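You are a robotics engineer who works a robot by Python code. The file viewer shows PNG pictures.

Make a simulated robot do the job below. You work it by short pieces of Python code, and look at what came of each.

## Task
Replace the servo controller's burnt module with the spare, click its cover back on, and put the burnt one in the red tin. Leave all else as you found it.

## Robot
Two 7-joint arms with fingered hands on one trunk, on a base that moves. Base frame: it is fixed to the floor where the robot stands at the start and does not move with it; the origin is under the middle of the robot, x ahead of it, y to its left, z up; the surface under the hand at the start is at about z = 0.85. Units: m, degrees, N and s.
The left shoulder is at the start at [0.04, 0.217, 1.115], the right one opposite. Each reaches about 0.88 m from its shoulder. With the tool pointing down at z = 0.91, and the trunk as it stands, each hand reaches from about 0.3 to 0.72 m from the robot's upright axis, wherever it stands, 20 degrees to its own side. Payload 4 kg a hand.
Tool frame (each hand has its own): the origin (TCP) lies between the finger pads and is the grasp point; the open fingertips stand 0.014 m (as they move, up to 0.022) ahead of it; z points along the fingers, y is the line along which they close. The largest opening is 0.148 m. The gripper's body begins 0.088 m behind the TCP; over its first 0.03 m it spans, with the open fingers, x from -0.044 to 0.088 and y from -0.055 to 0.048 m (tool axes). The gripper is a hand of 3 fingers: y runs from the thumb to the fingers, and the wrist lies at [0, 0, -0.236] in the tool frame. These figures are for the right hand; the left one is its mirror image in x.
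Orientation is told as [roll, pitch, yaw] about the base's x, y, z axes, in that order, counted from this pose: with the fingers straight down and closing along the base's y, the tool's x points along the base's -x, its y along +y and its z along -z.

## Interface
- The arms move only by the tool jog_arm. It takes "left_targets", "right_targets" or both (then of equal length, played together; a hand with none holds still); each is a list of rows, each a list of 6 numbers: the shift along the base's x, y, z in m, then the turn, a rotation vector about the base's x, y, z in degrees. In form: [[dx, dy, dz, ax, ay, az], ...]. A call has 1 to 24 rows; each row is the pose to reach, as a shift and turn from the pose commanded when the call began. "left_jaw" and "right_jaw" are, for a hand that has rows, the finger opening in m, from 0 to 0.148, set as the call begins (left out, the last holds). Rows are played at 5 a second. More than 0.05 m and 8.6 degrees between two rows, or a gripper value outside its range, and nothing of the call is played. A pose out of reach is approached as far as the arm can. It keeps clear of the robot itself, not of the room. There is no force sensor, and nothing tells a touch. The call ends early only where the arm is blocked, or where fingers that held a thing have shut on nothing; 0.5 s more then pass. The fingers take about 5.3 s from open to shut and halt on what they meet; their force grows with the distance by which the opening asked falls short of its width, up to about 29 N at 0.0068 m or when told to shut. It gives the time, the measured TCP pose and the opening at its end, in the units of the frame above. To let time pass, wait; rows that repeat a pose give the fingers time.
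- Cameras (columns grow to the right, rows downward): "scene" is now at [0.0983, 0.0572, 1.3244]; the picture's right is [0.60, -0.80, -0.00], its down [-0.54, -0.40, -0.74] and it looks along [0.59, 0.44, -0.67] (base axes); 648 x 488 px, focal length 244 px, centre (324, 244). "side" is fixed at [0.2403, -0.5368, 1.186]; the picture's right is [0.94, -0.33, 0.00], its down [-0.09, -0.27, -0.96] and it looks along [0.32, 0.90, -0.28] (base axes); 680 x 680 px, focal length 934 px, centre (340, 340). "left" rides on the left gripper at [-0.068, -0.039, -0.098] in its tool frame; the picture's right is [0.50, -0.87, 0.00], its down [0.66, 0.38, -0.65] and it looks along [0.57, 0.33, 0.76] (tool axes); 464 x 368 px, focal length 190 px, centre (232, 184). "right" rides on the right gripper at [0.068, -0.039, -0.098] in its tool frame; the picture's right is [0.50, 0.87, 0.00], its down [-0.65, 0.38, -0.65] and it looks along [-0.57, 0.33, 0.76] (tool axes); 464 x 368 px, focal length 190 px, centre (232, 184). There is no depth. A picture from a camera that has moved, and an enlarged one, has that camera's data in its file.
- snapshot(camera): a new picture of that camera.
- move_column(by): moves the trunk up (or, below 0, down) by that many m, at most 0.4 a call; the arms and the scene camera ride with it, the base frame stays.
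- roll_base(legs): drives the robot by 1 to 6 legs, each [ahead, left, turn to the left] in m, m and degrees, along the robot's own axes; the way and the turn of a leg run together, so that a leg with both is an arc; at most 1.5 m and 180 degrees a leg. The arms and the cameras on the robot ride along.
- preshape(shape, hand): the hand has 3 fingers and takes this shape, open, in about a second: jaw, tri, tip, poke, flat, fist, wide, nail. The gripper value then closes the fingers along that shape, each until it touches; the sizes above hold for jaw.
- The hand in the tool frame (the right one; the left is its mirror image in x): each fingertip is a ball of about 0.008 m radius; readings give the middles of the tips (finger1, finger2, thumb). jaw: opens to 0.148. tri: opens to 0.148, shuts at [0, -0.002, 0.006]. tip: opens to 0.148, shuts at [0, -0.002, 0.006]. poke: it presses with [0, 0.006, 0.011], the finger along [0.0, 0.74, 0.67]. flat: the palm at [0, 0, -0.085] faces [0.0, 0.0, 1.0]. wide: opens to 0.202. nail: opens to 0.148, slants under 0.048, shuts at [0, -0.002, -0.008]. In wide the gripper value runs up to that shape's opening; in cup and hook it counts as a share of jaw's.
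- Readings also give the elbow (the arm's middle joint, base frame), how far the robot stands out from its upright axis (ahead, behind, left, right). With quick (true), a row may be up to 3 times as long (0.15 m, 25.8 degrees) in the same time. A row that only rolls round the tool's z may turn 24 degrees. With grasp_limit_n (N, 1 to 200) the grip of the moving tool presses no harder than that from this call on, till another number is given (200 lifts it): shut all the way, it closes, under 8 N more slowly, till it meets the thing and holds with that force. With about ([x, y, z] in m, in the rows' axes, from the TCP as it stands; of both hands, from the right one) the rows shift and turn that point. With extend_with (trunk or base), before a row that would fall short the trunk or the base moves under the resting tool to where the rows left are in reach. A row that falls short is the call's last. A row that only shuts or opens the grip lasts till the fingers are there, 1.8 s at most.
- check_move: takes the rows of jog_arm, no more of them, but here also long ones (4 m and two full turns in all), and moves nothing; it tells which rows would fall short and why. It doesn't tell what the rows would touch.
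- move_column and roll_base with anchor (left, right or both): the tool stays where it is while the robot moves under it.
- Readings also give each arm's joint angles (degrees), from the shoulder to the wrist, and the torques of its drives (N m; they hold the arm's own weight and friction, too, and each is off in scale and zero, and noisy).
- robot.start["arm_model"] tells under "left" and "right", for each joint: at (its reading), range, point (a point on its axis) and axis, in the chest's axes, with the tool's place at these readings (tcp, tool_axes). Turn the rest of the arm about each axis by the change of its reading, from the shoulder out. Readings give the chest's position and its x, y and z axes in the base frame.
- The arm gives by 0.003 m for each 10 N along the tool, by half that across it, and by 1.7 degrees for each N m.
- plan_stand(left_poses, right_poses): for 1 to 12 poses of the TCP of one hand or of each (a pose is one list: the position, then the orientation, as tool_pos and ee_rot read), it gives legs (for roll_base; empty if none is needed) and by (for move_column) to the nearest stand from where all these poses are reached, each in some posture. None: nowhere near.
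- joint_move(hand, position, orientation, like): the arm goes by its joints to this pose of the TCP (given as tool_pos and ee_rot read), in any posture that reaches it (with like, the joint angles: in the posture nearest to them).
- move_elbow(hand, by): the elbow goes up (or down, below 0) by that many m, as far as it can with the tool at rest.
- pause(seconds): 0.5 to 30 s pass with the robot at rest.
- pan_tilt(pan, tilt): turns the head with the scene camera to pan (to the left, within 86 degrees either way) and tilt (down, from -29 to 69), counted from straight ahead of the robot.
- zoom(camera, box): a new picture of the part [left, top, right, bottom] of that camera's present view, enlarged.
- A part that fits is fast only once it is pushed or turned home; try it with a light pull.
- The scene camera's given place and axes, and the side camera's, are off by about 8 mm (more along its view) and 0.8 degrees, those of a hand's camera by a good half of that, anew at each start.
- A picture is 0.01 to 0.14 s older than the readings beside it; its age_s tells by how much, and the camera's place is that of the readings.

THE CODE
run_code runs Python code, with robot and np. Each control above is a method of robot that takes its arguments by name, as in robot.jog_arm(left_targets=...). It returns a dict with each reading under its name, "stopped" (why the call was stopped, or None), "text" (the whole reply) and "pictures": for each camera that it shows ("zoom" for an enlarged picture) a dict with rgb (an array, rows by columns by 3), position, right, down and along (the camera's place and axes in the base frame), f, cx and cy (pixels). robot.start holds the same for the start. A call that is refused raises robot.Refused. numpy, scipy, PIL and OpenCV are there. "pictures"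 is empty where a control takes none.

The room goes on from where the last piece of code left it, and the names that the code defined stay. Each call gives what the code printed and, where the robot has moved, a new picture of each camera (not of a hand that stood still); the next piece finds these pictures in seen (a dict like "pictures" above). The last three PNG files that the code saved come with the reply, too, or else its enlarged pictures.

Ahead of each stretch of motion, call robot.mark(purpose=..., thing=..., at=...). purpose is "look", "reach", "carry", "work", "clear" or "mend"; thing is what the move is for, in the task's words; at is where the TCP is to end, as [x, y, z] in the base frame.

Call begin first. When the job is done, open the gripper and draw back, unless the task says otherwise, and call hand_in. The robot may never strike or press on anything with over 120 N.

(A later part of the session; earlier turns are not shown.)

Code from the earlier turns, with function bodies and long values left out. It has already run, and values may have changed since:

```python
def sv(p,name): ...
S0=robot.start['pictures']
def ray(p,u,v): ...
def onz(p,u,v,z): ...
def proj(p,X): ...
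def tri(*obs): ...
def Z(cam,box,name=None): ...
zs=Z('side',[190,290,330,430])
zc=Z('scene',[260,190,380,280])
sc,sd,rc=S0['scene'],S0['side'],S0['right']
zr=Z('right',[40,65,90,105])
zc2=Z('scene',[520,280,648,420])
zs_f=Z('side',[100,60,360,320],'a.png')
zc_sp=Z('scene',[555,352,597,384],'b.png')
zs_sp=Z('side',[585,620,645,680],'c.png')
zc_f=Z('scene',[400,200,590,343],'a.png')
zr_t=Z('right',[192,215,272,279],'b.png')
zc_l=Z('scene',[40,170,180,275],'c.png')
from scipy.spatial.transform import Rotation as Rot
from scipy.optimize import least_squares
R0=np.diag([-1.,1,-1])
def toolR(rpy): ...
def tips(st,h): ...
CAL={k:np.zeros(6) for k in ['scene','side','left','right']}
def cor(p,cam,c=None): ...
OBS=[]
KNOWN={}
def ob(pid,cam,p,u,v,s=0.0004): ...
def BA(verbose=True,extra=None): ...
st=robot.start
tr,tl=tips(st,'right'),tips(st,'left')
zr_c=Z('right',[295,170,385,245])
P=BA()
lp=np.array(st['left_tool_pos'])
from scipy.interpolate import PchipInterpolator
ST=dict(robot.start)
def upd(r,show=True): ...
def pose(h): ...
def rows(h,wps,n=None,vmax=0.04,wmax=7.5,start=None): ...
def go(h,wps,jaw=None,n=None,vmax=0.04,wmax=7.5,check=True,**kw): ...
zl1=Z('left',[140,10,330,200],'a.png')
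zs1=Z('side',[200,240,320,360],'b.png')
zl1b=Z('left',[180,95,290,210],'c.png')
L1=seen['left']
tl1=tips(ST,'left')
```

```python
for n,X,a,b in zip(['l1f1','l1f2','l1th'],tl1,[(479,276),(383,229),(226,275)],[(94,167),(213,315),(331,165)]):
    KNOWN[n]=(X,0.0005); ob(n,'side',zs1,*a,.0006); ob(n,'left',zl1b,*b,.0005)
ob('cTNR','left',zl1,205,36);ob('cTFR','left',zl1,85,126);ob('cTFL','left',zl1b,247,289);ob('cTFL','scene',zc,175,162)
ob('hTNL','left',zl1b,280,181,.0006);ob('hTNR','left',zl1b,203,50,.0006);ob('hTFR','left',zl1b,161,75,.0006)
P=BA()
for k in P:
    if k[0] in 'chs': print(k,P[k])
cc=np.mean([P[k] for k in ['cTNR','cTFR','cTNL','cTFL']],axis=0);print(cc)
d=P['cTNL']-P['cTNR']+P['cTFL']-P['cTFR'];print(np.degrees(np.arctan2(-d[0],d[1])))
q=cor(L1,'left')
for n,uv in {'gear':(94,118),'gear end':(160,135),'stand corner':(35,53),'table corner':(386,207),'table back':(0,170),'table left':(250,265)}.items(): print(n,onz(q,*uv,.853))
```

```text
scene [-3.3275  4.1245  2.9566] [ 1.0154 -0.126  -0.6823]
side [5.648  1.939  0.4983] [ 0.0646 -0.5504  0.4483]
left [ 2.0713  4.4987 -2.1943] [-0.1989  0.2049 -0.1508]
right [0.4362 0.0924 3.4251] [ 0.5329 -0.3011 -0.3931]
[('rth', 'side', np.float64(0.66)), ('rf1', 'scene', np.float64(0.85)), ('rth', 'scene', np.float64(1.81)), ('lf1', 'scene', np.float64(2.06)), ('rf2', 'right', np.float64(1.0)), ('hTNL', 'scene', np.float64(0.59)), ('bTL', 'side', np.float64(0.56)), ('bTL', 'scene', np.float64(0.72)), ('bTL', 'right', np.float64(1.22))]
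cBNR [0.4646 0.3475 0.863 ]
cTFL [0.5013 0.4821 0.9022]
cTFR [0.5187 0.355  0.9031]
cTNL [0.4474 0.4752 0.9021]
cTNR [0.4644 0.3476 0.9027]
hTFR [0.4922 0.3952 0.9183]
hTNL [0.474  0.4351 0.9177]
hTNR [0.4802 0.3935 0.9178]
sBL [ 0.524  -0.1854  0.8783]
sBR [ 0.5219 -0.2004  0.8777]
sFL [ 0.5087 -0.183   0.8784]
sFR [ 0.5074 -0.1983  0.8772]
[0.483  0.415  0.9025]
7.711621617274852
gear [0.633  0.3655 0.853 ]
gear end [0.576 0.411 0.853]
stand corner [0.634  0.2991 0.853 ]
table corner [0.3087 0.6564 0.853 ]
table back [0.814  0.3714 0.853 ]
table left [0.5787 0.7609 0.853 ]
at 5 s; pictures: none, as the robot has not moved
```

```python
robot.mark(purpose="reach",thing="servo controller's cover",at=[0.4878,0.4156,0.918])
r=go('left',[([0.4878,0.4156,0.918],[0,0,-82.4])],n=5)
r=upd(robot.jog_arm(left_targets=[[0]*6],left_jaw=0.0))
Z('left',[170,85,300,200],'a.png');Z('side',[200,280,320,400],'b.png');
```

```text
t: 6.3
left_tool_pos: [0.4892, 0.4165, 0.9199]
left_ee_rot: [-0.1, 0.3, -82.8]
left_finger_gap: 0.0397
left_shape: jaw
left_fingertips: [[-0.024, 0.0139, 0.006], [0.0237, 0.014, 0.0058], [0.0001, -0.0283, 0.0059]]
left_joint angles: [89.2, -15.0, 80.8, 93.7, 48.0, 122.4, 66.2]
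left_joint torques: [20.31, 1.32, -7.22, 0.24, 0.2, -0.15, -0.08]
left_elbow: [0.3985, 0.1504, 1.1174]
right_tool_pos: [0.3828, 0.0341, 1.0959]
right_ee_rot: [-0.1, 0.2, 0.1]
right_finger_gap: 0.1482
right_shape: jaw
right_fingertips: [[0.0706, 0.0414, 0.0061], [-0.0707, 0.0409, 0.0055], [-0.0004, -0.0822, 0.0057]]
right_joint angles: [111.3, 7.5, -74.7, 98.0, -113.5, 130.8, 138.8]
right_joint torques: [16.09, 1.44, 4.85, -1.19, 0.09, 0.0, 0.11]
right_elbow: [0.3796, -0.2345, 1.2576]
left joints allow a turn about the tool's z of: [290.0, -130.0]
trunk travel left (down, up): [-0.285, 0.221]
robot x, y, heading: [0.0002, -0.0008, -0.0]
stands out: [0.55, 0.276, 0.481, 0.294]
chest position: [0.0056, 0.0013, 1.1151]
chest axes: [[1.0, 0.0, -0.0049], [0.0, 1.0, -0.0008], [0.0049, 0.0008, 1.0]]
head pan, tilt: [36.9, 42.2]
t: 8.7
left_tool_pos: [0.4894, 0.4149, 0.9181]
left_ee_rot: [-0.1, 0.1, -83.0]
left_finger_gap: 0.0155
left_shape: jaw
left_fingertips: [[-0.002, 0.0056, 0.0048], [0.0069, 0.0072, 0.0023], [0.0007, -0.0178, 0.0056]]
left_joint angles: [89.1, -15.1, 80.9, 93.9, 48.2, 122.4, 66.1]
left_joint torques: [20.96, 1.98, -7.74, 1.06, -0.43, -0.45, 0.0]
left_elbow: [0.3972, 0.1479, 1.1164]
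right_tool_pos: [0.3831, 0.034, 1.0958]
right_ee_rot: [-0.1, 0.2, 0.1]
right_finger_gap: 0.1482
right_shape: jaw
right_fingertips: [[0.0706, 0.0414, 0.0061], [-0.0707, 0.0409, 0.0055], [-0.0004, -0.0822, 0.0057]]
right_joint angles: [111.3, 7.5, -74.6, 98.1, -113.5, 130.9, 138.9]
right_joint torques: [15.97, 1.14, 4.69, -1.16, 0.09, 0.02, 0.13]
right_elbow: [0.3796, -0.2345, 1.2576]
left joints allow a turn about the tool's z of: [290.0, -130.0]
trunk travel left (down, up): [-0.285, 0.221]
robot x, y, heading: [0.0002, -0.0008, -0.0]
stands out: [0.55, 0.276, 0.472, 0.294]
chest position: [0.0059, 0.0012, 1.1137]
chest axes: [[1.0, 0.0, -0.0055], [0.0, 1.0, -0.0007], [0.0055, 0.0007, 1.0]]
head pan, tilt: [36.9, 42.2]
at 9 s; pictures: scene, left, side, a.png, b.png
```

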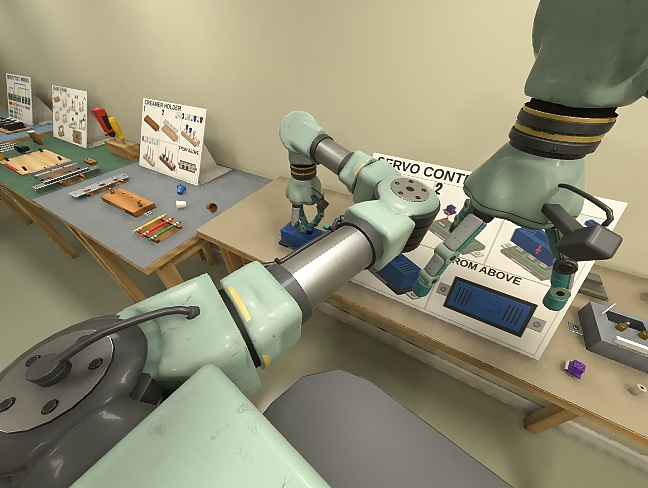

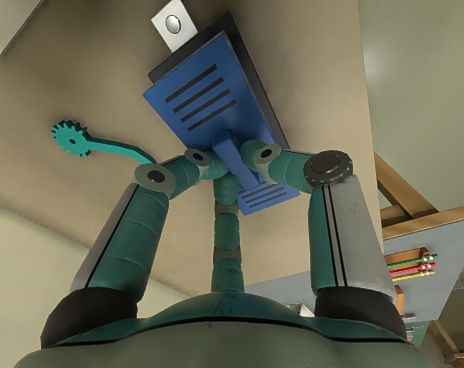

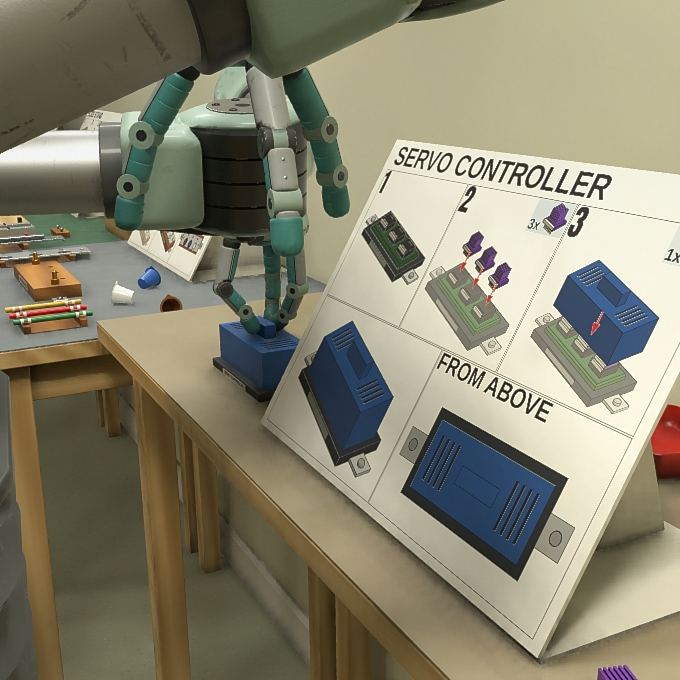

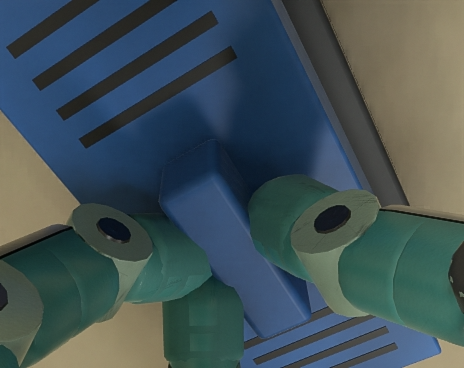

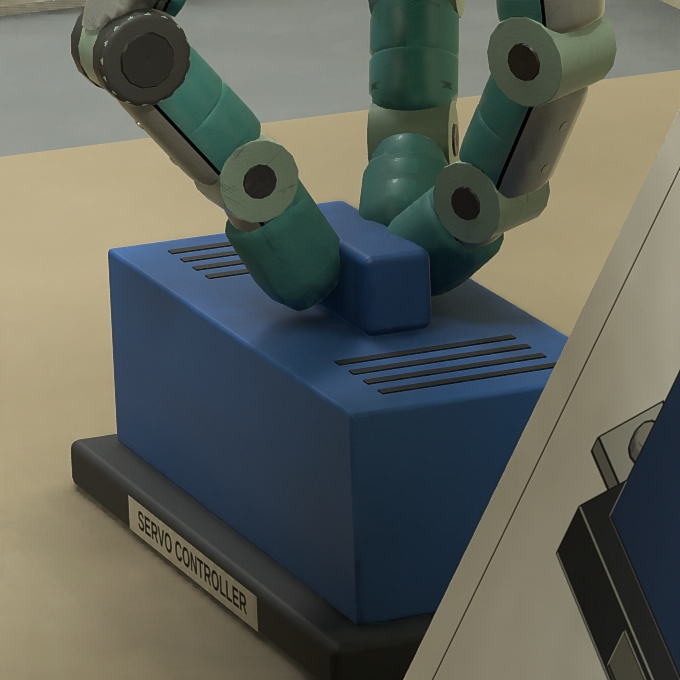

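```python
def brief(h):
    print({k:ST[k] for k in ['t',h+'_tool_pos',h+'_ee_rot',h+'_finger_gap',h+'_fingertips',h+'_joint angles',h+'_joint torques',h+'_elbow','stopped']})
def upd(r,show=False):
    ST.update({k:v for k,v in r.items() if k not in('pictures',)})
    if show or r.get('stopped'): print(r['text'])
    return r
G_cover=dict(ST)
robot.mark(purpose="work",thing="servo controller's cover",at=[0.489,0.415,0.94])
r=upd(robot.jog_arm(left_targets=[[0,0,z,0,0,0] for z in [.002,.005,.008,.012,.016,.02]]),True)
Z('left',[120,10,330,220],'a.png');Z('side',[200,280,320,400],'b.png');
```

```text
t: 10.5
left_tool_pos: [0.489, 0.4157, 0.9371]
left_ee_rot: [0.0, 0.2, -82.8]
left_finger_gap: 0.0153
left_shape: jaw
left_fingertips: [[-0.002, 0.0056, 0.0048], [0.007, 0.0058, 0.0017], [0.0007, -0.0178, 0.0056]]
left_joint angles: [91.5, -14.8, 80.7, 93.3, 45.3, 123.2, 65.7]
left_joint torques: [21.63, 1.24, -7.16, -0.2, 0.12, -0.05, -0.07]
left_elbow: [0.398, 0.1525, 1.1296]
right_tool_pos: [0.3829, 0.0341, 1.0958]
right_ee_rot: [-0.1, 0.2, 0.1]
right_finger_gap: 0.1482
right_shape: jaw
right_fingertips: [[0.0706, 0.0414, 0.0061], [-0.0707, 0.0409, 0.0055], [-0.0004, -0.0822, 0.0057]]
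right_joint angles: [111.3, 7.5, -74.7, 98.0, -113.5, 130.8, 138.8]
right_joint torques: [16.02, 1.62, 4.63, -1.22, 0.06, 0.0, 0.12]
right_elbow: [0.3781, -0.2359, 1.2554]
left joints allow a turn about the tool's z of: [290.0, -130.0]
trunk travel left (down, up): [-0.285, 0.221]
robot x, y, heading: [0.0002, -0.0008, -0.0]
stands out: [0.549, 0.276, 0.474, 0.294]
chest position: [0.0052, -0.0, 1.1153]
chest axes: [[1.0, 0.0, -0.0049], [0.0, 1.0, -0.0008], [0.0049, 0.0008, 1.0]]
head pan, tilt: [36.9, 42.2]
at 11 s; pictures: scene, left, side, a.png, b.png
```

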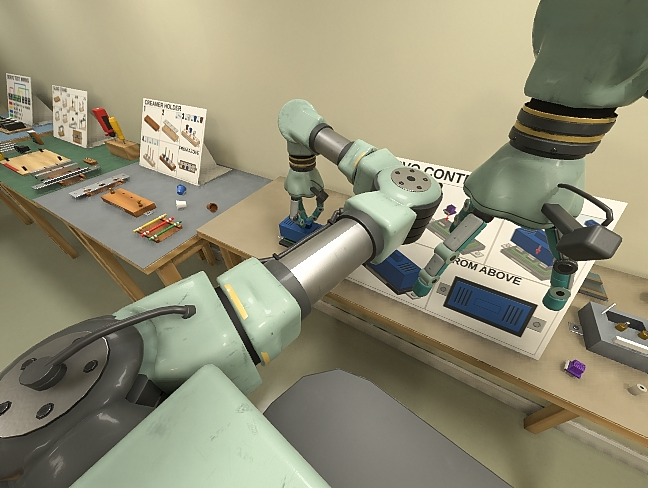

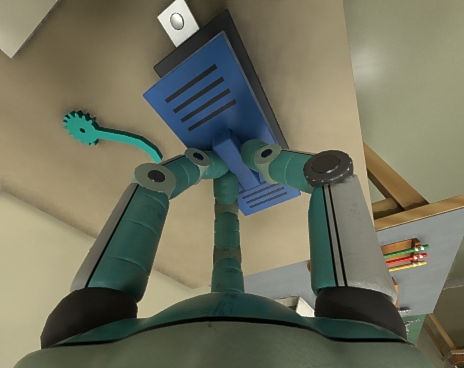

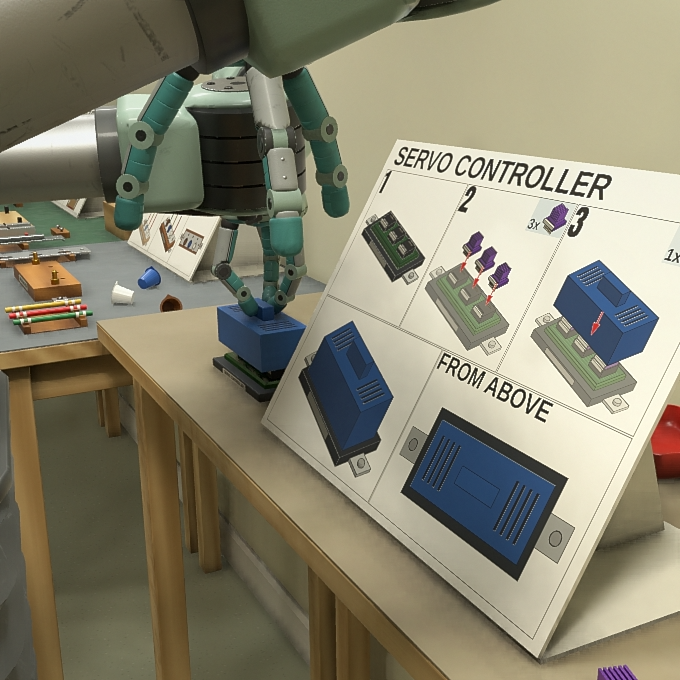

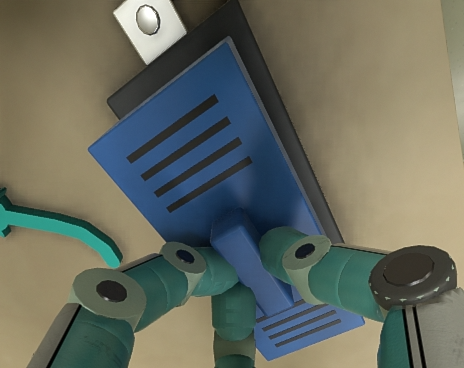

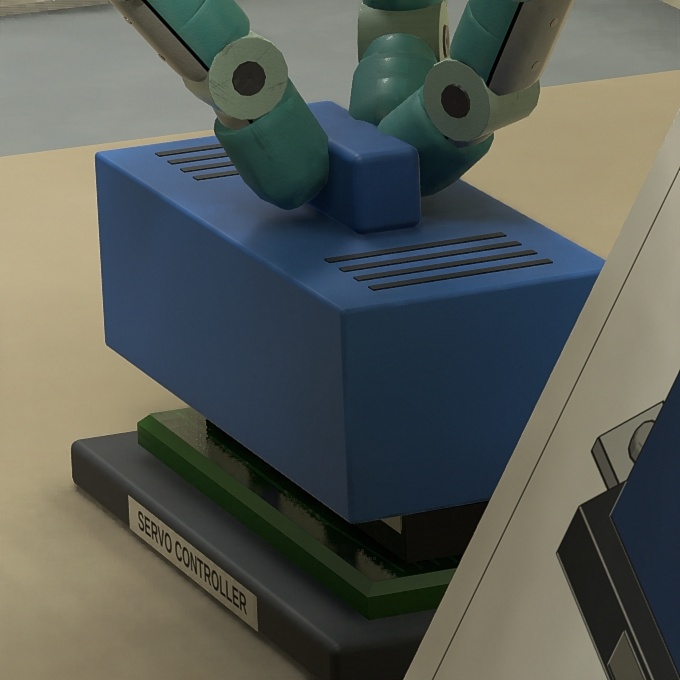

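```python
print(tri((cor(zs,'side'),338,546),(cor(zc,'scene'),334,387)),tri((cor(zs,'side'),110,366),(cor(zc,'scene'),104,294)))
robot.mark(purpose="carry",thing="servo controller's cover",at=[0.468,0.596,0.908])
r=go('left',[([0.489,0.4157,0.968],[0,0,-82.6]),([0.486,0.44,0.982],[0,0,-82.6]),([0.471,0.57,0.975],[0,0,-82.6]),([0.468,0.596,0.945],[0,0,-82.6]),([0.468,0.596,0.912],[0,0,-82.6])],n=15)
brief('left')
Z('side',[150,250,310,410],'b.png');Z('scene',[230,190,350,280],'a.png');
```

```text
(array([0.4583, 0.3404, 0.8527]), [0.0, 0.0]) (array([0.4382, 0.4805, 0.8524]), [0.0001, 0.0001])
{'t': 14.2, 'left_tool_pos': [0.4685, 0.5967, 0.9114], 'left_ee_rot': [0.1, -0.2, -82.3], 'left_finger_gap': 0.0152, 'left_fingertips': [[-0.004, 0.004, 0.005], [0.0056, 0.0056, 0.0012], [0.0001, -0.0177, 0.0051]], 'left_joint angles': [90.1, 12.9, 82.4, 68.0, 52.3, 119.8, 66.1], 'left_joint torques': [19.75, 1.37, -6.76, 0.24, 0.16, -0.07, -0.07], 'left_elbow': [0.3867, 0.3291, 1.1187], 'stopped': None}
at 14 s; pictures: scene, left, side, b.png, a.png
```

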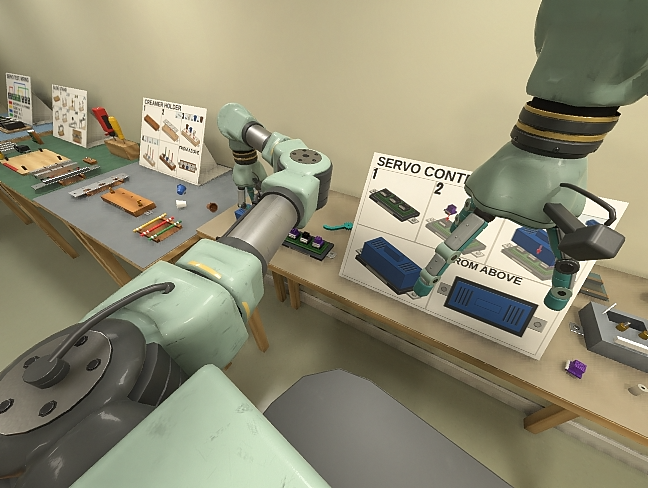

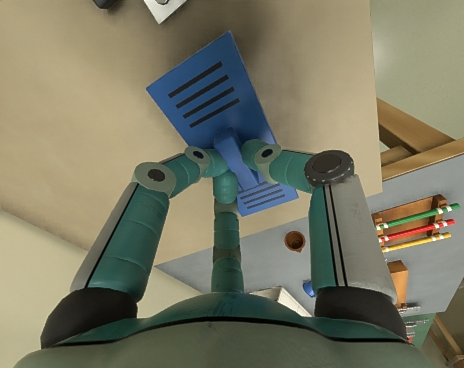

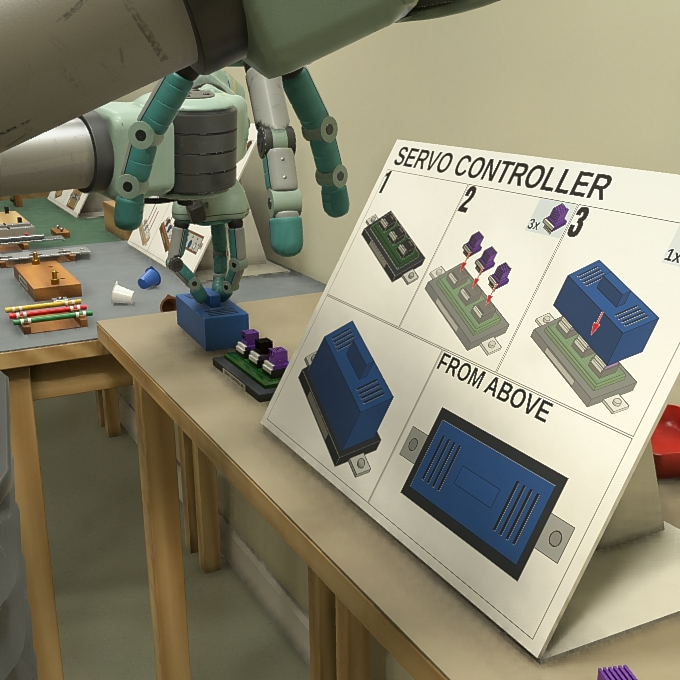

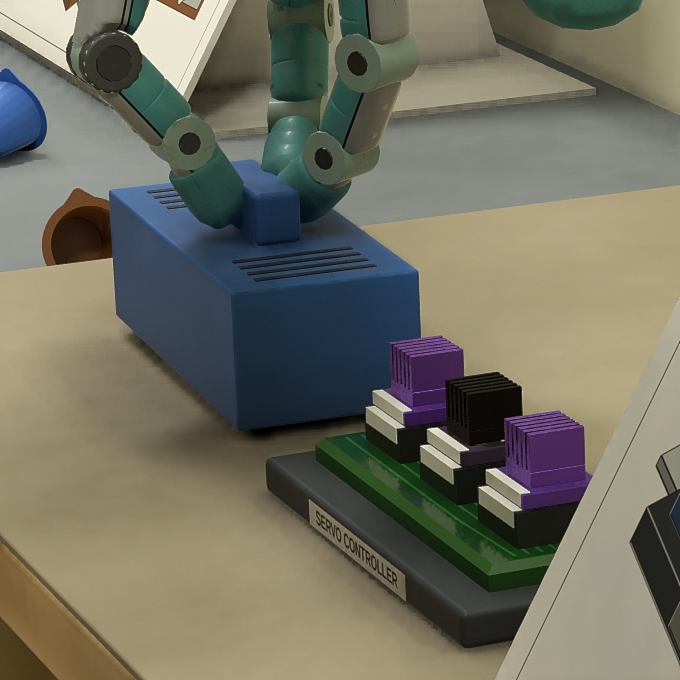

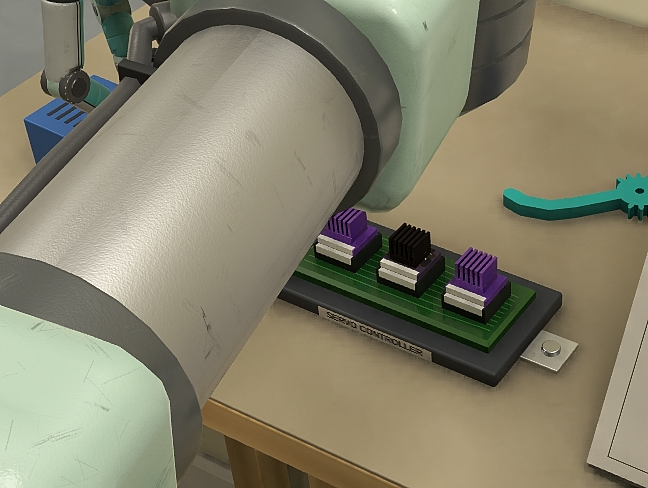

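```python
zs2=Z('side',[225,318,295,388],'a.png');zc2m=Z('scene',[284,222,332,258],'b.png')
```

```text
at 14 s; pictures: a.png, b.png
```

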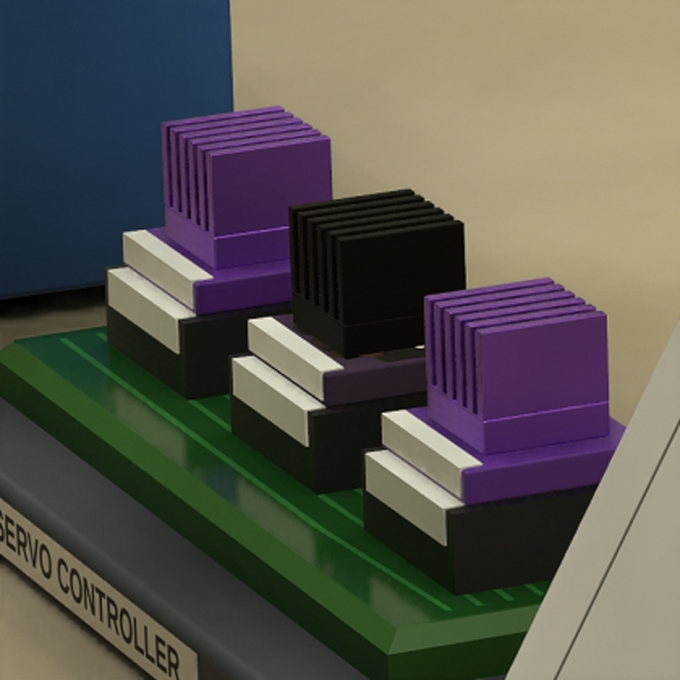

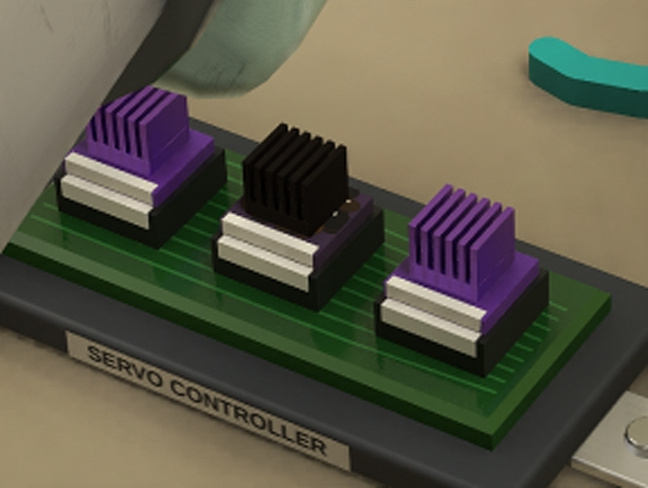

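```python
a,b=cor(zs2,'side'),cor(zc2m,'scene')
M={}
for n,(s_,c_) in {'R FL':((424,295),(408,221)),'R FR':((479,331),(474,243)),'R BR':((607,313),(515,207)),'R BL':((550,277),(448,184)),
 'M FL':((289,206),(243,160)),'M FR':((339,239),(305,182)),'M BR':((464,222),(347,146)),'M BL':((411,189),(284,123)),
 'L FR':((211,152),(143,121)),'L BR':((331,136),(186,94)),
 'R sink bot FR':((485,452),(474,298)),'R plate top FR':((463,473),(484,319)),'R plate bot FR':((465,503),(484,334)),'R sock bot FR':((456,593),(484,374)),'M sock bot FR':((318,493),(316,311))}.items():
    M[n]=tri((a,*s_),(b,*c_));print(n,M[n])
mc=np.mean([M[k][0] for k in ['M FL','M FR','M BR','M BL']],axis=0);rcn=np.mean([M[k][0] for k in ['R FL','R FR','R BR','R BL']],axis=0)
print(mc,rcn,np.linalg.norm(mc-rcn))
```

```text
R FL (array([0.4808, 0.3833, 0.896 ]), [0.0001, 0.0001])
R FR (array([0.4831, 0.3685, 0.8961]), [0.0004, 0.0004])
R BR (array([0.4974, 0.3691, 0.8961]), [0.0, 0.0])
R BL (array([0.4951, 0.3844, 0.896 ]), [0.0002, 0.0002])
M FL (array([0.4752, 0.422 , 0.896 ]), [0.0, 0.0])
M FR (array([0.4774, 0.4074, 0.8961]), [0.0002, 0.0002])
M BR (array([0.4919, 0.4083, 0.8961]), [0.0001, 0.0001])
M BL (array([0.4897, 0.4235, 0.896 ]), [0.0001, 0.0001])
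L FR (array([0.4722, 0.4468, 0.8961]), [0.0, 0.0])
L BR (array([0.4857, 0.4465, 0.8959]), [0.0009, 0.0009])
R sink bot FR (array([0.4831, 0.3684, 0.8821]), [0.0, 0.0])
R plate top FR (array([0.4793, 0.363 , 0.882 ]), [0.0002, 0.0002])
R plate bot FR (array([0.4791, 0.3627, 0.8785]), [0.0001, 0.0001])
R sock bot FR (array([0.4777, 0.3618, 0.8689]), [0.0001, 0.0001])
M sock bot FR (array([0.4722, 0.4013, 0.8685]), [0.0002, 0.0002])
[0.4835 0.4153 0.8961] [0.4891 0.3763 0.8961] 0.03934205540534196
at 14 s; pictures: none, as the robot has not moved
```

```python
q=cor(zc2,'scene')
print('box bottom corner',onz(q,436,243,.8526),'tab',onz(q,398,168,.855),'spacer',onz(q,597,390,.8526),'box bottom far',onz(q,648,325,.8526))
for z in [.89,.9,.91]: print(z,onz(q,488,211,z))
r=upd(robot.jog_arm(left_targets=[[0,0,-.0025,0,0,0],[0,0,-.004,0,0,0]]))
robot.mark(purpose="clear",thing="servo controller's cover",at=[0.468,0.596,0.908])
r=upd(robot.jog_arm(left_targets=[[0]*6],left_jaw=0.031))
brief('left')
zl3=Z('left',[120,10,330,220],'a.png');zs3=Z('side',[160,260,270,370],'b.png')
```

```text
box bottom corner [ 0.5857 -0.2172  0.8526] tab [ 0.6279 -0.1994  0.855 ] spacer [ 0.5393 -0.2781  0.8526] box bottom far [ 0.5977 -0.304   0.8526]
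0.89 [ 0.5857 -0.2178  0.89  ]
0.9 [ 0.5743 -0.2113  0.9   ]
0.91 [ 0.5629 -0.2049  0.91  ]
{'t': 16.7, 'left_tool_pos': [0.4685, 0.5959, 0.9082], 'left_ee_rot': [0.1, -0.2, -82.3], 'left_finger_gap': 0.0318, 'left_fingertips': [[-0.0201, 0.0121, 0.0053], [0.0204, 0.0112, 0.006], [0.0003, -0.0251, 0.0056]], 'left_joint angles': [89.6, 12.9, 82.5, 68.3, 52.9, 119.6, 66.0], 'left_joint torques': [20.39, 0.87, -6.34, 0.71, 0.11, -0.03, 0.01], 'left_elbow': [0.3882, 0.3267, 1.1154], 'stopped': None}
at 17 s; pictures: scene, left, side, a.png, b.png
```

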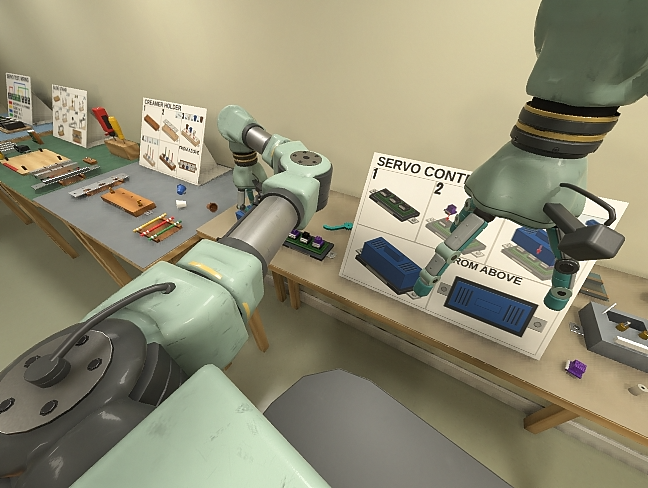

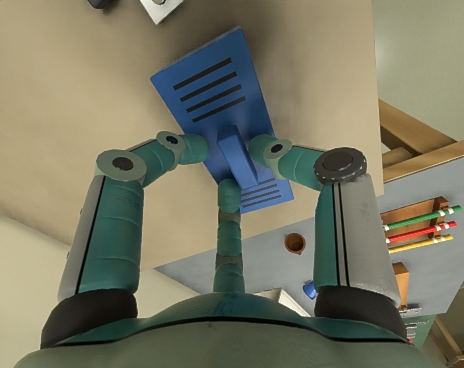

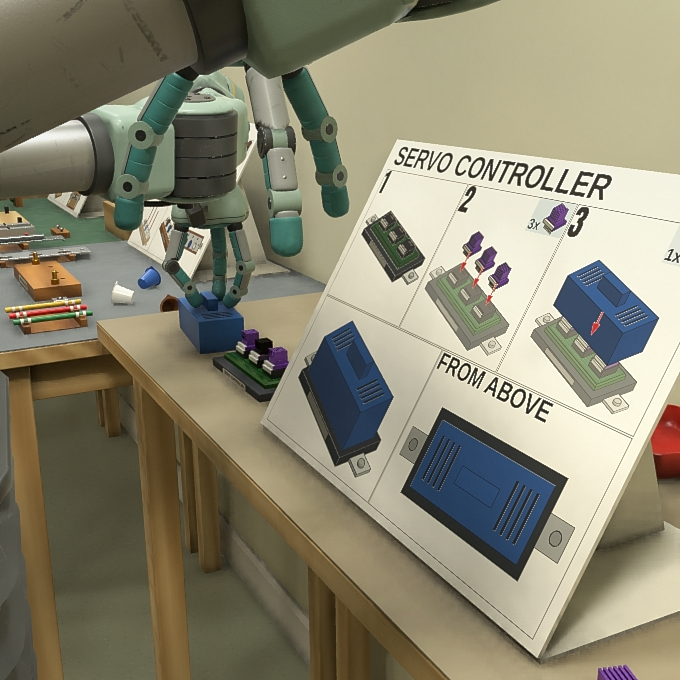

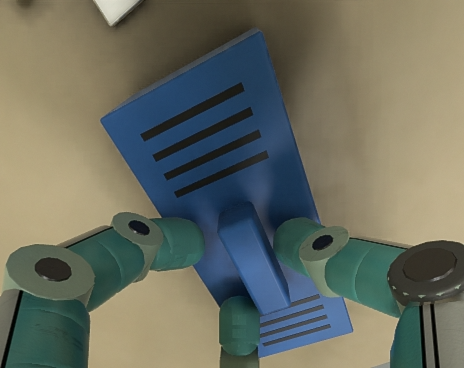

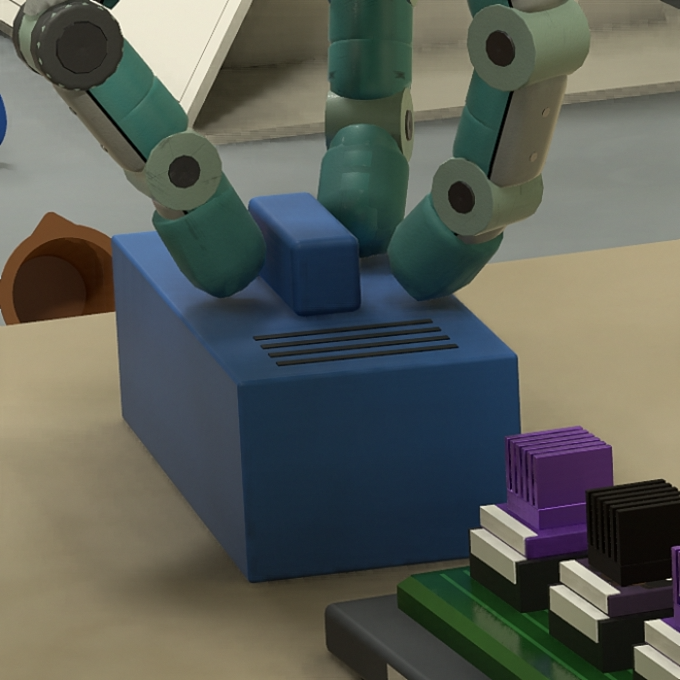

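```python
def go2(wl,wr,n,jl=None,jr=None,**kw):
    a=dict(left_targets=rows('left',wl,n),right_targets=rows('right',wr,n))
    c=robot.check_move(**a)['text']
    if not c.startswith('every row'): print('NOT MOVED',c); return None
    if jl is not None:a['left_jaw']=jl
    if jr is not None:a['right_jaw']=jr
    return upd(robot.jog_arm(**a,**kw))
s=robot.snapshot(camera='left');print(s.keys(),s['text'])
robot.mark(purpose="reach",thing="burnt module (left hand) and spare module (right hand)",at=[0.4853,0.4155,0.8965])
e=[0,0,-82.4]
r=go2([([0.4688,0.5958,0.935],e),([0.472,0.565,0.952],e),([0.483,0.44,0.945],e),([0.4853,0.4155,0.921],e)],
      [([0.43,-0.15,1.04],[0,0,-6]),([0.505,-0.19,0.97],[0,0,-9.5]),([0.5158,-0.190,0.925],[0,0,-9.5])],20,jr=0.031)
brief('left');brief('right')
zl4=Z('left',[175,85,285,195],'a.png');zr4=Z('right',[177,85,287,195],'b.png');zs4=Z('side',[205,285,305,385],'c.png')
```

```text
dict_keys(['stopped', 'text', 'taken', 'pictures']) taken
{'t': 21.8, 'left_tool_pos': [0.4827, 0.4163, 0.9218], 'left_ee_rot': [0.1, -0.1, -82.3], 'left_finger_gap': 0.0312, 'left_fingertips': [[-0.0201, 0.0121, 0.0053], [0.0204, 0.0112, 0.006], [-0.0001, -0.0227, 0.0064]], 'left_joint angles': [90.5, -14.9, 82.1, 94.8, 47.6, 121.3, 66.0], 'left_joint torques': [20.14, 1.27, -6.96, -0.29, 0.12, -0.04, -0.07], 'left_elbow': [0.4006, 0.152, 1.1214], 'stopped': None}
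{'t': 21.8, 'right_tool_pos': [0.5141, -0.1904, 0.9266], 'right_ee_rot': [0.2, -0.1, -9.7], 'right_finger_gap': 0.0302, 'right_fingertips': [[0.0192, 0.0116, 0.0054], [-0.0199, 0.0109, 0.0063], [-0.0005, -0.0238, 0.0068]], 'right_joint angles': [94.7, 38.0, -87.5, 98.3, -124.5, 115.9, 121.6], 'right_joint torques': [17.92, -0.92, 5.6, 0.65, 0.11, 0.09, 0.16], 'right_elbow': [0.3482, -0.4176, 1.1399], 'stopped': None}
at 22 s; pictures: scene, right, left, side, a.png, b.png, c.png
```

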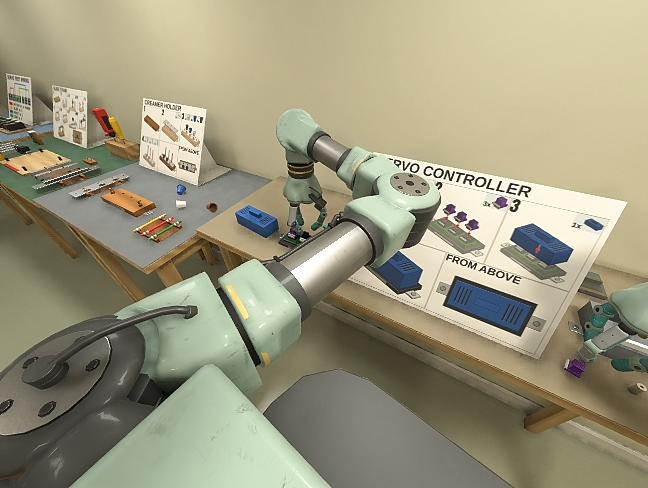

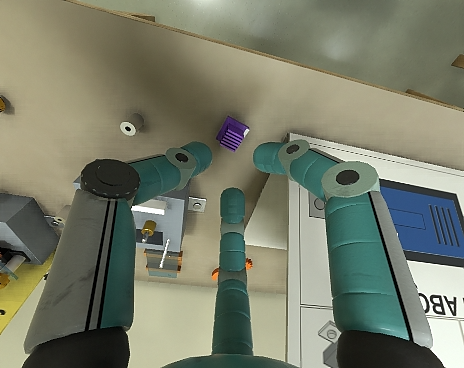

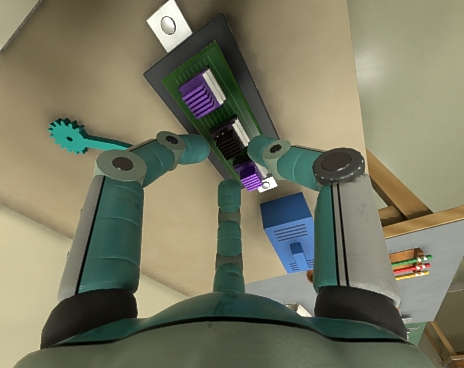

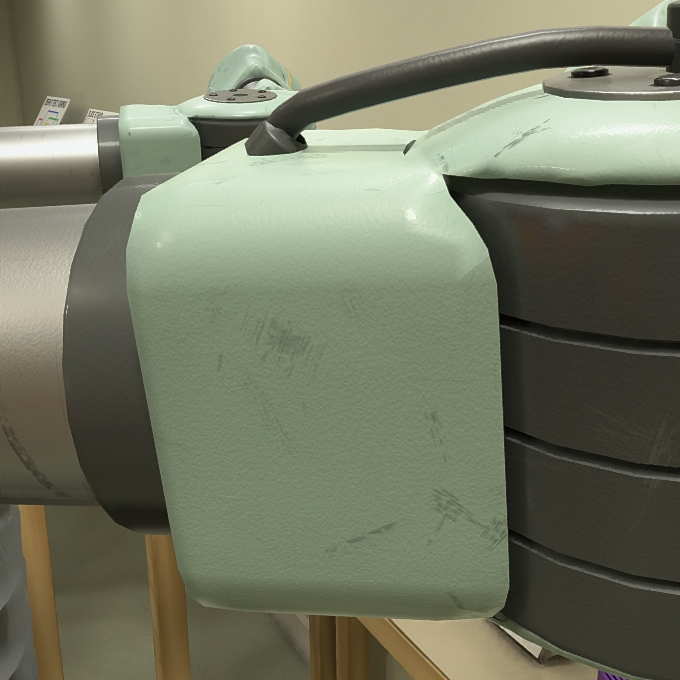

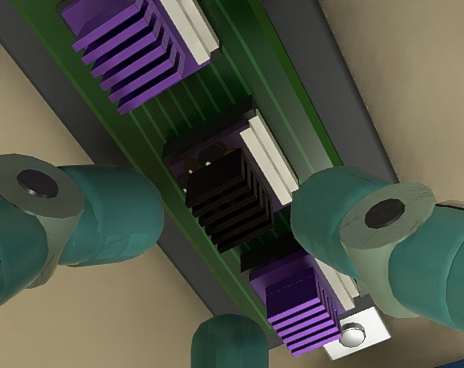

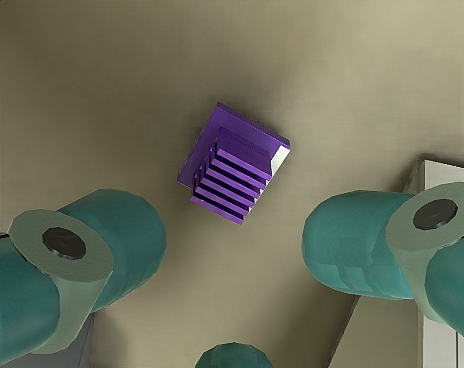

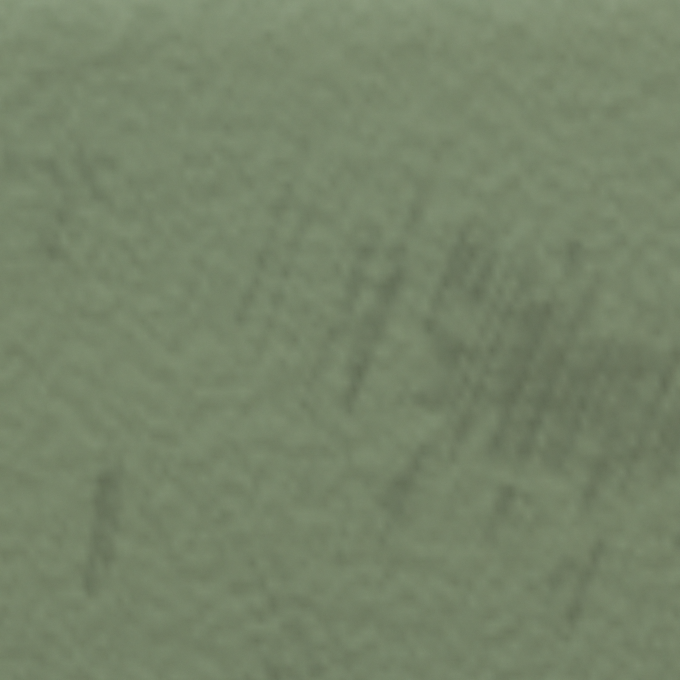

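```python
MOUNT={}
for h in ['left','right']:
    p=S0[h];Rt=toolR(robot.start[h+'_ee_rot']);Mx=np.array([p['right'],p['down'],p['along']]).T
    MOUNT[h]=(Rt.T@(p['position']-np.array(robot.start[h+'_tool_pos'])),Rt.T@Mx);print(h,MOUNT[h])
def tcp_of(p,h):
    Mx=np.array([p['right'],p['down'],p['along']]).T;Rt=Rot.from_matrix(Mx@MOUNT[h][1].T).as_matrix()
    return np.array(p['position'])-Rt@MOUNT[h][0],Rot.from_matrix(Rt@R0.T).as_euler('xyz',degrees=True)
print(tcp_of(zl4,'left'),tcp_of(zr4,'right'))
zl4b=Z('left',[200,110,260,170],'a.png');zr4b=Z('right',[208,112,258,156],'b.png');zc4=Z('scene',[555,315,645,385],'c.png')
for k in ['M FL','M FR','M BR','M BL']: print(k,proj(cor(zl4b,'left'),M[k][0]))
for k in ['R FL','R FR','R BR','R BL']: print(k,proj(cor(zl4,'left'),M[k][0]))
for k in ['sFL','sFR','sBR','sBL']: print(k,proj(cor(zr4b,'right'),P[k]))
for X in tips(ST,'right'): print(proj(cor(zr4,'right'),X),proj(cor(zc4,'scene'),X))
for X in tips(ST,'left'): print(proj(cor(zl4,'left'),X))
```

```text
left (array([-0.0685, -0.039 , -0.0985]), array([[ 0.4995,  0.6564,  0.5655],
       [-0.8663,  0.3788,  0.3256],
       [-0.0005, -0.6524,  0.7579]]))
right (array([ 0.0689, -0.0402, -0.0969]), array([[ 0.4987, -0.6537, -0.5692],
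       [ 0.8668,  0.3772,  0.3263],
       [ 0.0013, -0.6561,  0.7547]]))
(array([0.484 , 0.4168, 0.9196]), array([  0.1289,   0.0735, -82.3752])) (array([ 0.514 , -0.1906,  0.9275]), array([ 0.2095,  0.0463, -9.6079]))
M FL [307.0601 265.2505]
M FR [247.8366 173.1497]
M BR [141.255 219.967]
M BL [206.1674 309.9828]
R FL [178.894  80.266]
R FR [132.2856   9.8   ]
R BR [67.1948 43.6599]
R BL [117.4597 112.4329]
sFL [325.342  240.8503]
sFR [185.4938 173.2083]
sBR [118.6113 292.8062]
sBL [247.5095 356.4864]
[341.7569 254.8499] [227.7232 288.9275]
[234.2662 377.6138] [257.8905 183.3854]
[128.0032 246.6009] [435.7437 347.4924]
[126.482  222.9727]
[235.4716 352.0231]
[333.8293 219.9951]
at 22 s; pictures: a.png, b.png, c.png
```

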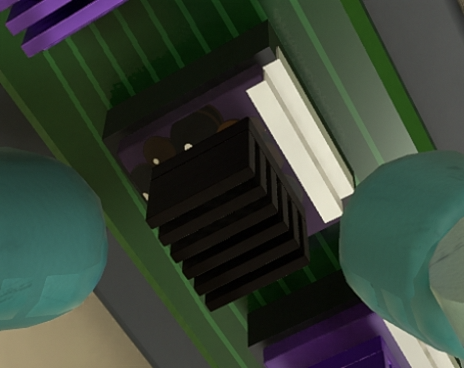

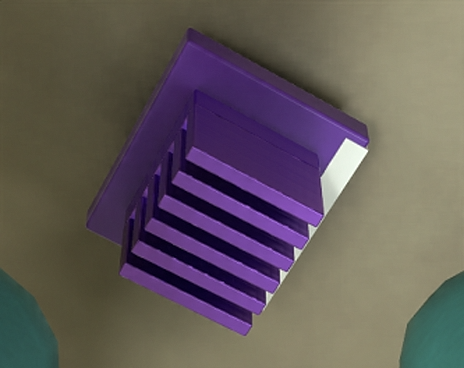

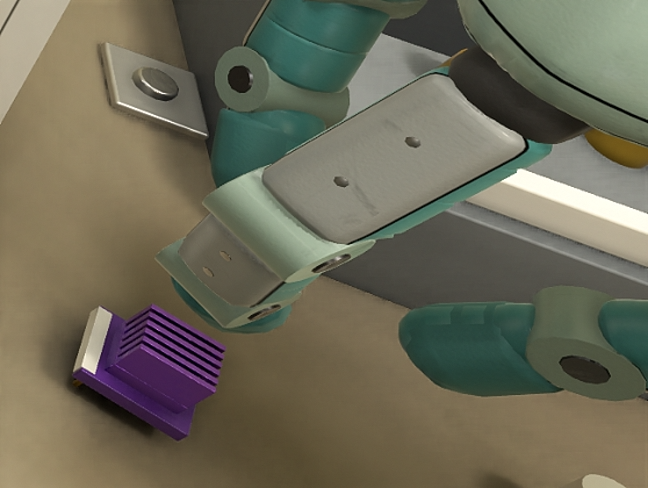

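```python
c30,s30=np.cos(np.radians(30)),.5;ce,se=0.6545,0.7561
MOUNT={'right':(np.array([.068,-.0393,-.098]),np.array([[.5,c30,0],[-c30*se,.5*se,-ce],[-c30*ce,.5*ce,se]]).T),
       'left':(np.array([-.068,-.0393,-.098]),np.array([[.5,-c30,0],[c30*se,.5*se,-ce],[c30*ce,.5*ce,se]]).T)}
print(tcp_of(zl4,'left'),tcp_of(zr4,'right'),tcp_of(S0['left'],'left'),tcp_of(S0['right'],'right'),tcp_of(zl1,'left'),tcp_of(zl3,'left'),sep='\n')
for k,(s_,c_,l_) in {'M FL':((289,206),(243,160),(309,263)),'M FR':((339,239),(305,182),(251,174)),'M BR':((464,222),(347,146),(146,222)),'M BL':((411,189),(284,123),(211,311))}.items():
    ob(k,'side',zs2,*s_);ob(k,'scene',zc2m,*c_);ob(k,'left',zl4b,*l_)
for k,uv in {'sFL':(324,217),'sFR':(189,148),'sBR':(119,274),'sBL':(247,336)}.items(): ob(k,'right',zr4b,*uv)
pt,et=tcp_of(zr4,'right');rr=0.0231
nom=lambda rr:np.array([[c30*rr,.5*rr,.006],[-c30*rr,.5*rr,.006],[0,-rr,.006]])
for n,X,uv in zip(['r4f1','r4f2','r4th'],pt+nom(rr)@toolR(et).T,[(344,243),(233,379),(125,240)]):
    KNOWN[n]=(X,.0003);ob(n,'right',zr4,*uv,.0005)
P=BA()
for k in P:
    if k[0] in 'Ms': print(k,P[k])
for pre in ['M ','s']:
    Q=[P[pre+k] for k in ['FL','FR','BR','BL']];d=Q[0]-Q[1]+Q[3]-Q[2];d2=Q[3]-Q[0]+Q[2]-Q[1]
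    print(pre,np.mean(Q,0),np.degrees(np.arctan2(-d[0],d[1])),np.degrees(np.arctan2(d2[1],d2[0])))
q=cor(zr4b,'right');Q=[onz(q,*uv,.878) for uv in [(324,217),(189,148),(119,274),(247,336)]];print(Q,np.mean(Q,0))
d=Q[0]-Q[1]+Q[3]-Q[2];d2=Q[3]-Q[0]+Q[2]-Q[1];print(np.degrees(np.arctan2(-d[0],d[1])),np.degrees(np.arctan2(d2[1],d2[0])),np.linalg.norm(d)/2,np.linalg.norm(d2)/2)
print([onz(q,*uv,.864) for uv in [(368,149),(187,41),(86,229)]])
q=cor(zl4b,'left');Q=[onz(q,*uv,.896) for uv in [(309,263),(251,174),(146,222),(211,311)]];print(Q,np.mean(Q,0))
```

```text
(array([0.4841, 0.4162, 0.92  ]), array([  0.0285,  -0.0471, -82.342 ]))
(array([ 0.5133, -0.1915,  0.9266]), array([ 0.2028, -0.0978, -9.6939]))
(array([0.1652, 0.5877, 1.0242]), array([-0.1003,  0.0796,  0.0334]))
(array([0.3825, 0.0334, 1.095 ]), array([-0.0069,  0.0556,  0.0145]))
(array([0.4868, 0.4163, 0.9623]), array([ -0.1281,  -0.5227, -82.289 ]))
(array([0.4674, 0.5956, 0.9065]), array([  0.0687,  -0.2972, -82.5004]))
scene [-3.41    4.2218  2.9356] [ 0.9814 -0.1527 -0.4888]
side [ 5.1205  2.613  -1.0396] [ 0.0594 -0.5316  0.7776]
left [ 1.9504  4.2616 -2.1416] [-0.2417  0.2248  0.0255]
right [0.1696 0.9968 3.9812] [ 0.8427 -0.1901 -0.1417]
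[('rf1', 'side', np.float64(0.52)), ('rth', 'side', np.float64(0.75)), ('rf1', 'scene', np.float64(1.46)), ('rth', 'scene', np.float64(0.98)), ('lf1', 'scene', np.float64(2.68)), ('lf2', 'scene', np.float64(1.08)), ('rf2', 'right', np.float64(1.21)), ('cBNR', 'scene', np.float64(0.51)), ('cTFR', 'scene', np.float64(0.52)), ('hTNL', 'scene', np.float64(0.67)), ('hTNR', 'right', np.float64(0.51)), ('bTL', 'scene', np.float64(0.75)), ('bTL', 'right', np.float64(0.88)), ('r4f2', 'right', np.float64(0.58))]
M BL [0.4894 0.4237 0.8957]
M BR [0.4916 0.4086 0.8957]
M FL [0.4749 0.4219 0.8959]
M FR [0.4771 0.4076 0.8958]
sBL [ 0.523  -0.1857  0.8762]
sBR [ 0.5208 -0.2006  0.8758]
sFL [ 0.5076 -0.1833  0.8764]
sFR [ 0.5058 -0.1983  0.8756]
M  [0.4832 0.4155 0.8958] 8.485492468315117 5.582582022792148
s [ 0.5143 -0.1919  0.876 ] -7.5428414768695164 -8.771420216172714
[array([ 0.5067, -0.1838,  0.878 ]), array([ 0.5046, -0.1986,  0.878 ]), array([ 0.5197, -0.2008,  0.878 ]), array([ 0.5219, -0.1861,  0.878 ])] [ 0.5132 -0.1923  0.878 ]
-8.380756807877054 -8.40961693452853 0.014939568867433107 0.015334725513123523
[array([ 0.5042, -0.1791,  0.864 ]), array([ 0.5   , -0.2007,  0.864 ]), array([ 0.5233, -0.2042,  0.864 ])]
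[array([0.4749, 0.4217, 0.896 ]), array([0.477 , 0.4076, 0.896 ]), array([0.4914, 0.4087, 0.896 ]), array([0.4892, 0.4237, 0.896 ])] [0.4831 0.4154 0.896 ]
at 22 s; pictures: none, as the robot has not moved
```

```python
def pose(h):
    p,e=tcp_of(robot.snapshot(camera=h)['pictures'][h],h);return p,Rot.from_euler('xyz',e,degrees=True)
r=go2([([0.4849,0.4156,0.8965],[0,0,-82.4])],[([0.5146,-0.1901,0.877],[0,0,-8.4])],7)
brief('left');brief('right')
zl5=Z('left',[185,120,275,210],'a.png');zr5=Z('right',[187,120,277,210],'b.png');zc5=Z('scene',[545,335,615,390],'c.png')
print(tcp_of(zl5,'left'),tcp_of(zr5,'right'))
```

```text
{'t': 23.6, 'left_tool_pos': [0.485, 0.4165, 0.8973], 'left_ee_rot': [0.1, -0.1, -82.3], 'left_finger_gap': 0.0312, 'left_fingertips': [[-0.0201, 0.0121, 0.0053], [0.0204, 0.0112, 0.006], [-0.0001, -0.0227, 0.0064]], 'left_joint angles': [87.2, -14.9, 81.8, 94.8, 51.1, 120.8, 66.7], 'left_joint torques': [20.19, 0.62, -7.12, 0.03, 0.17, -0.08, -0.02], 'left_elbow': [0.397, 0.1503, 1.0992], 'stopped': None}
{'t': 23.6, 'right_tool_pos': [0.5152, -0.1907, 0.8763], 'right_ee_rot': [0.0, -0.2, -8.4], 'right_finger_gap': 0.0302, 'right_fingertips': [[0.0192, 0.0116, 0.0054], [-0.0199, 0.0109, 0.0063], [-0.0005, -0.0238, 0.0068]], 'right_joint angles': [89.0, 37.9, -88.3, 98.6, -127.1, 111.1, 123.0], 'right_joint torques': [16.9, 0.32, 5.98, 0.73, 0.16, -0.05, 0.05], 'right_elbow': [0.3457, -0.4174, 1.1069], 'stopped': None}
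(array([0.4845, 0.4163, 0.8953]), array([  0.0554,  -0.1727, -82.3741])) (array([ 0.5157, -0.1909,  0.8776]), array([-0.1472, -0.1139, -8.406 ]))
at 24 s; pictures: scene, right, left, side, a.png, b.png, c.png
```

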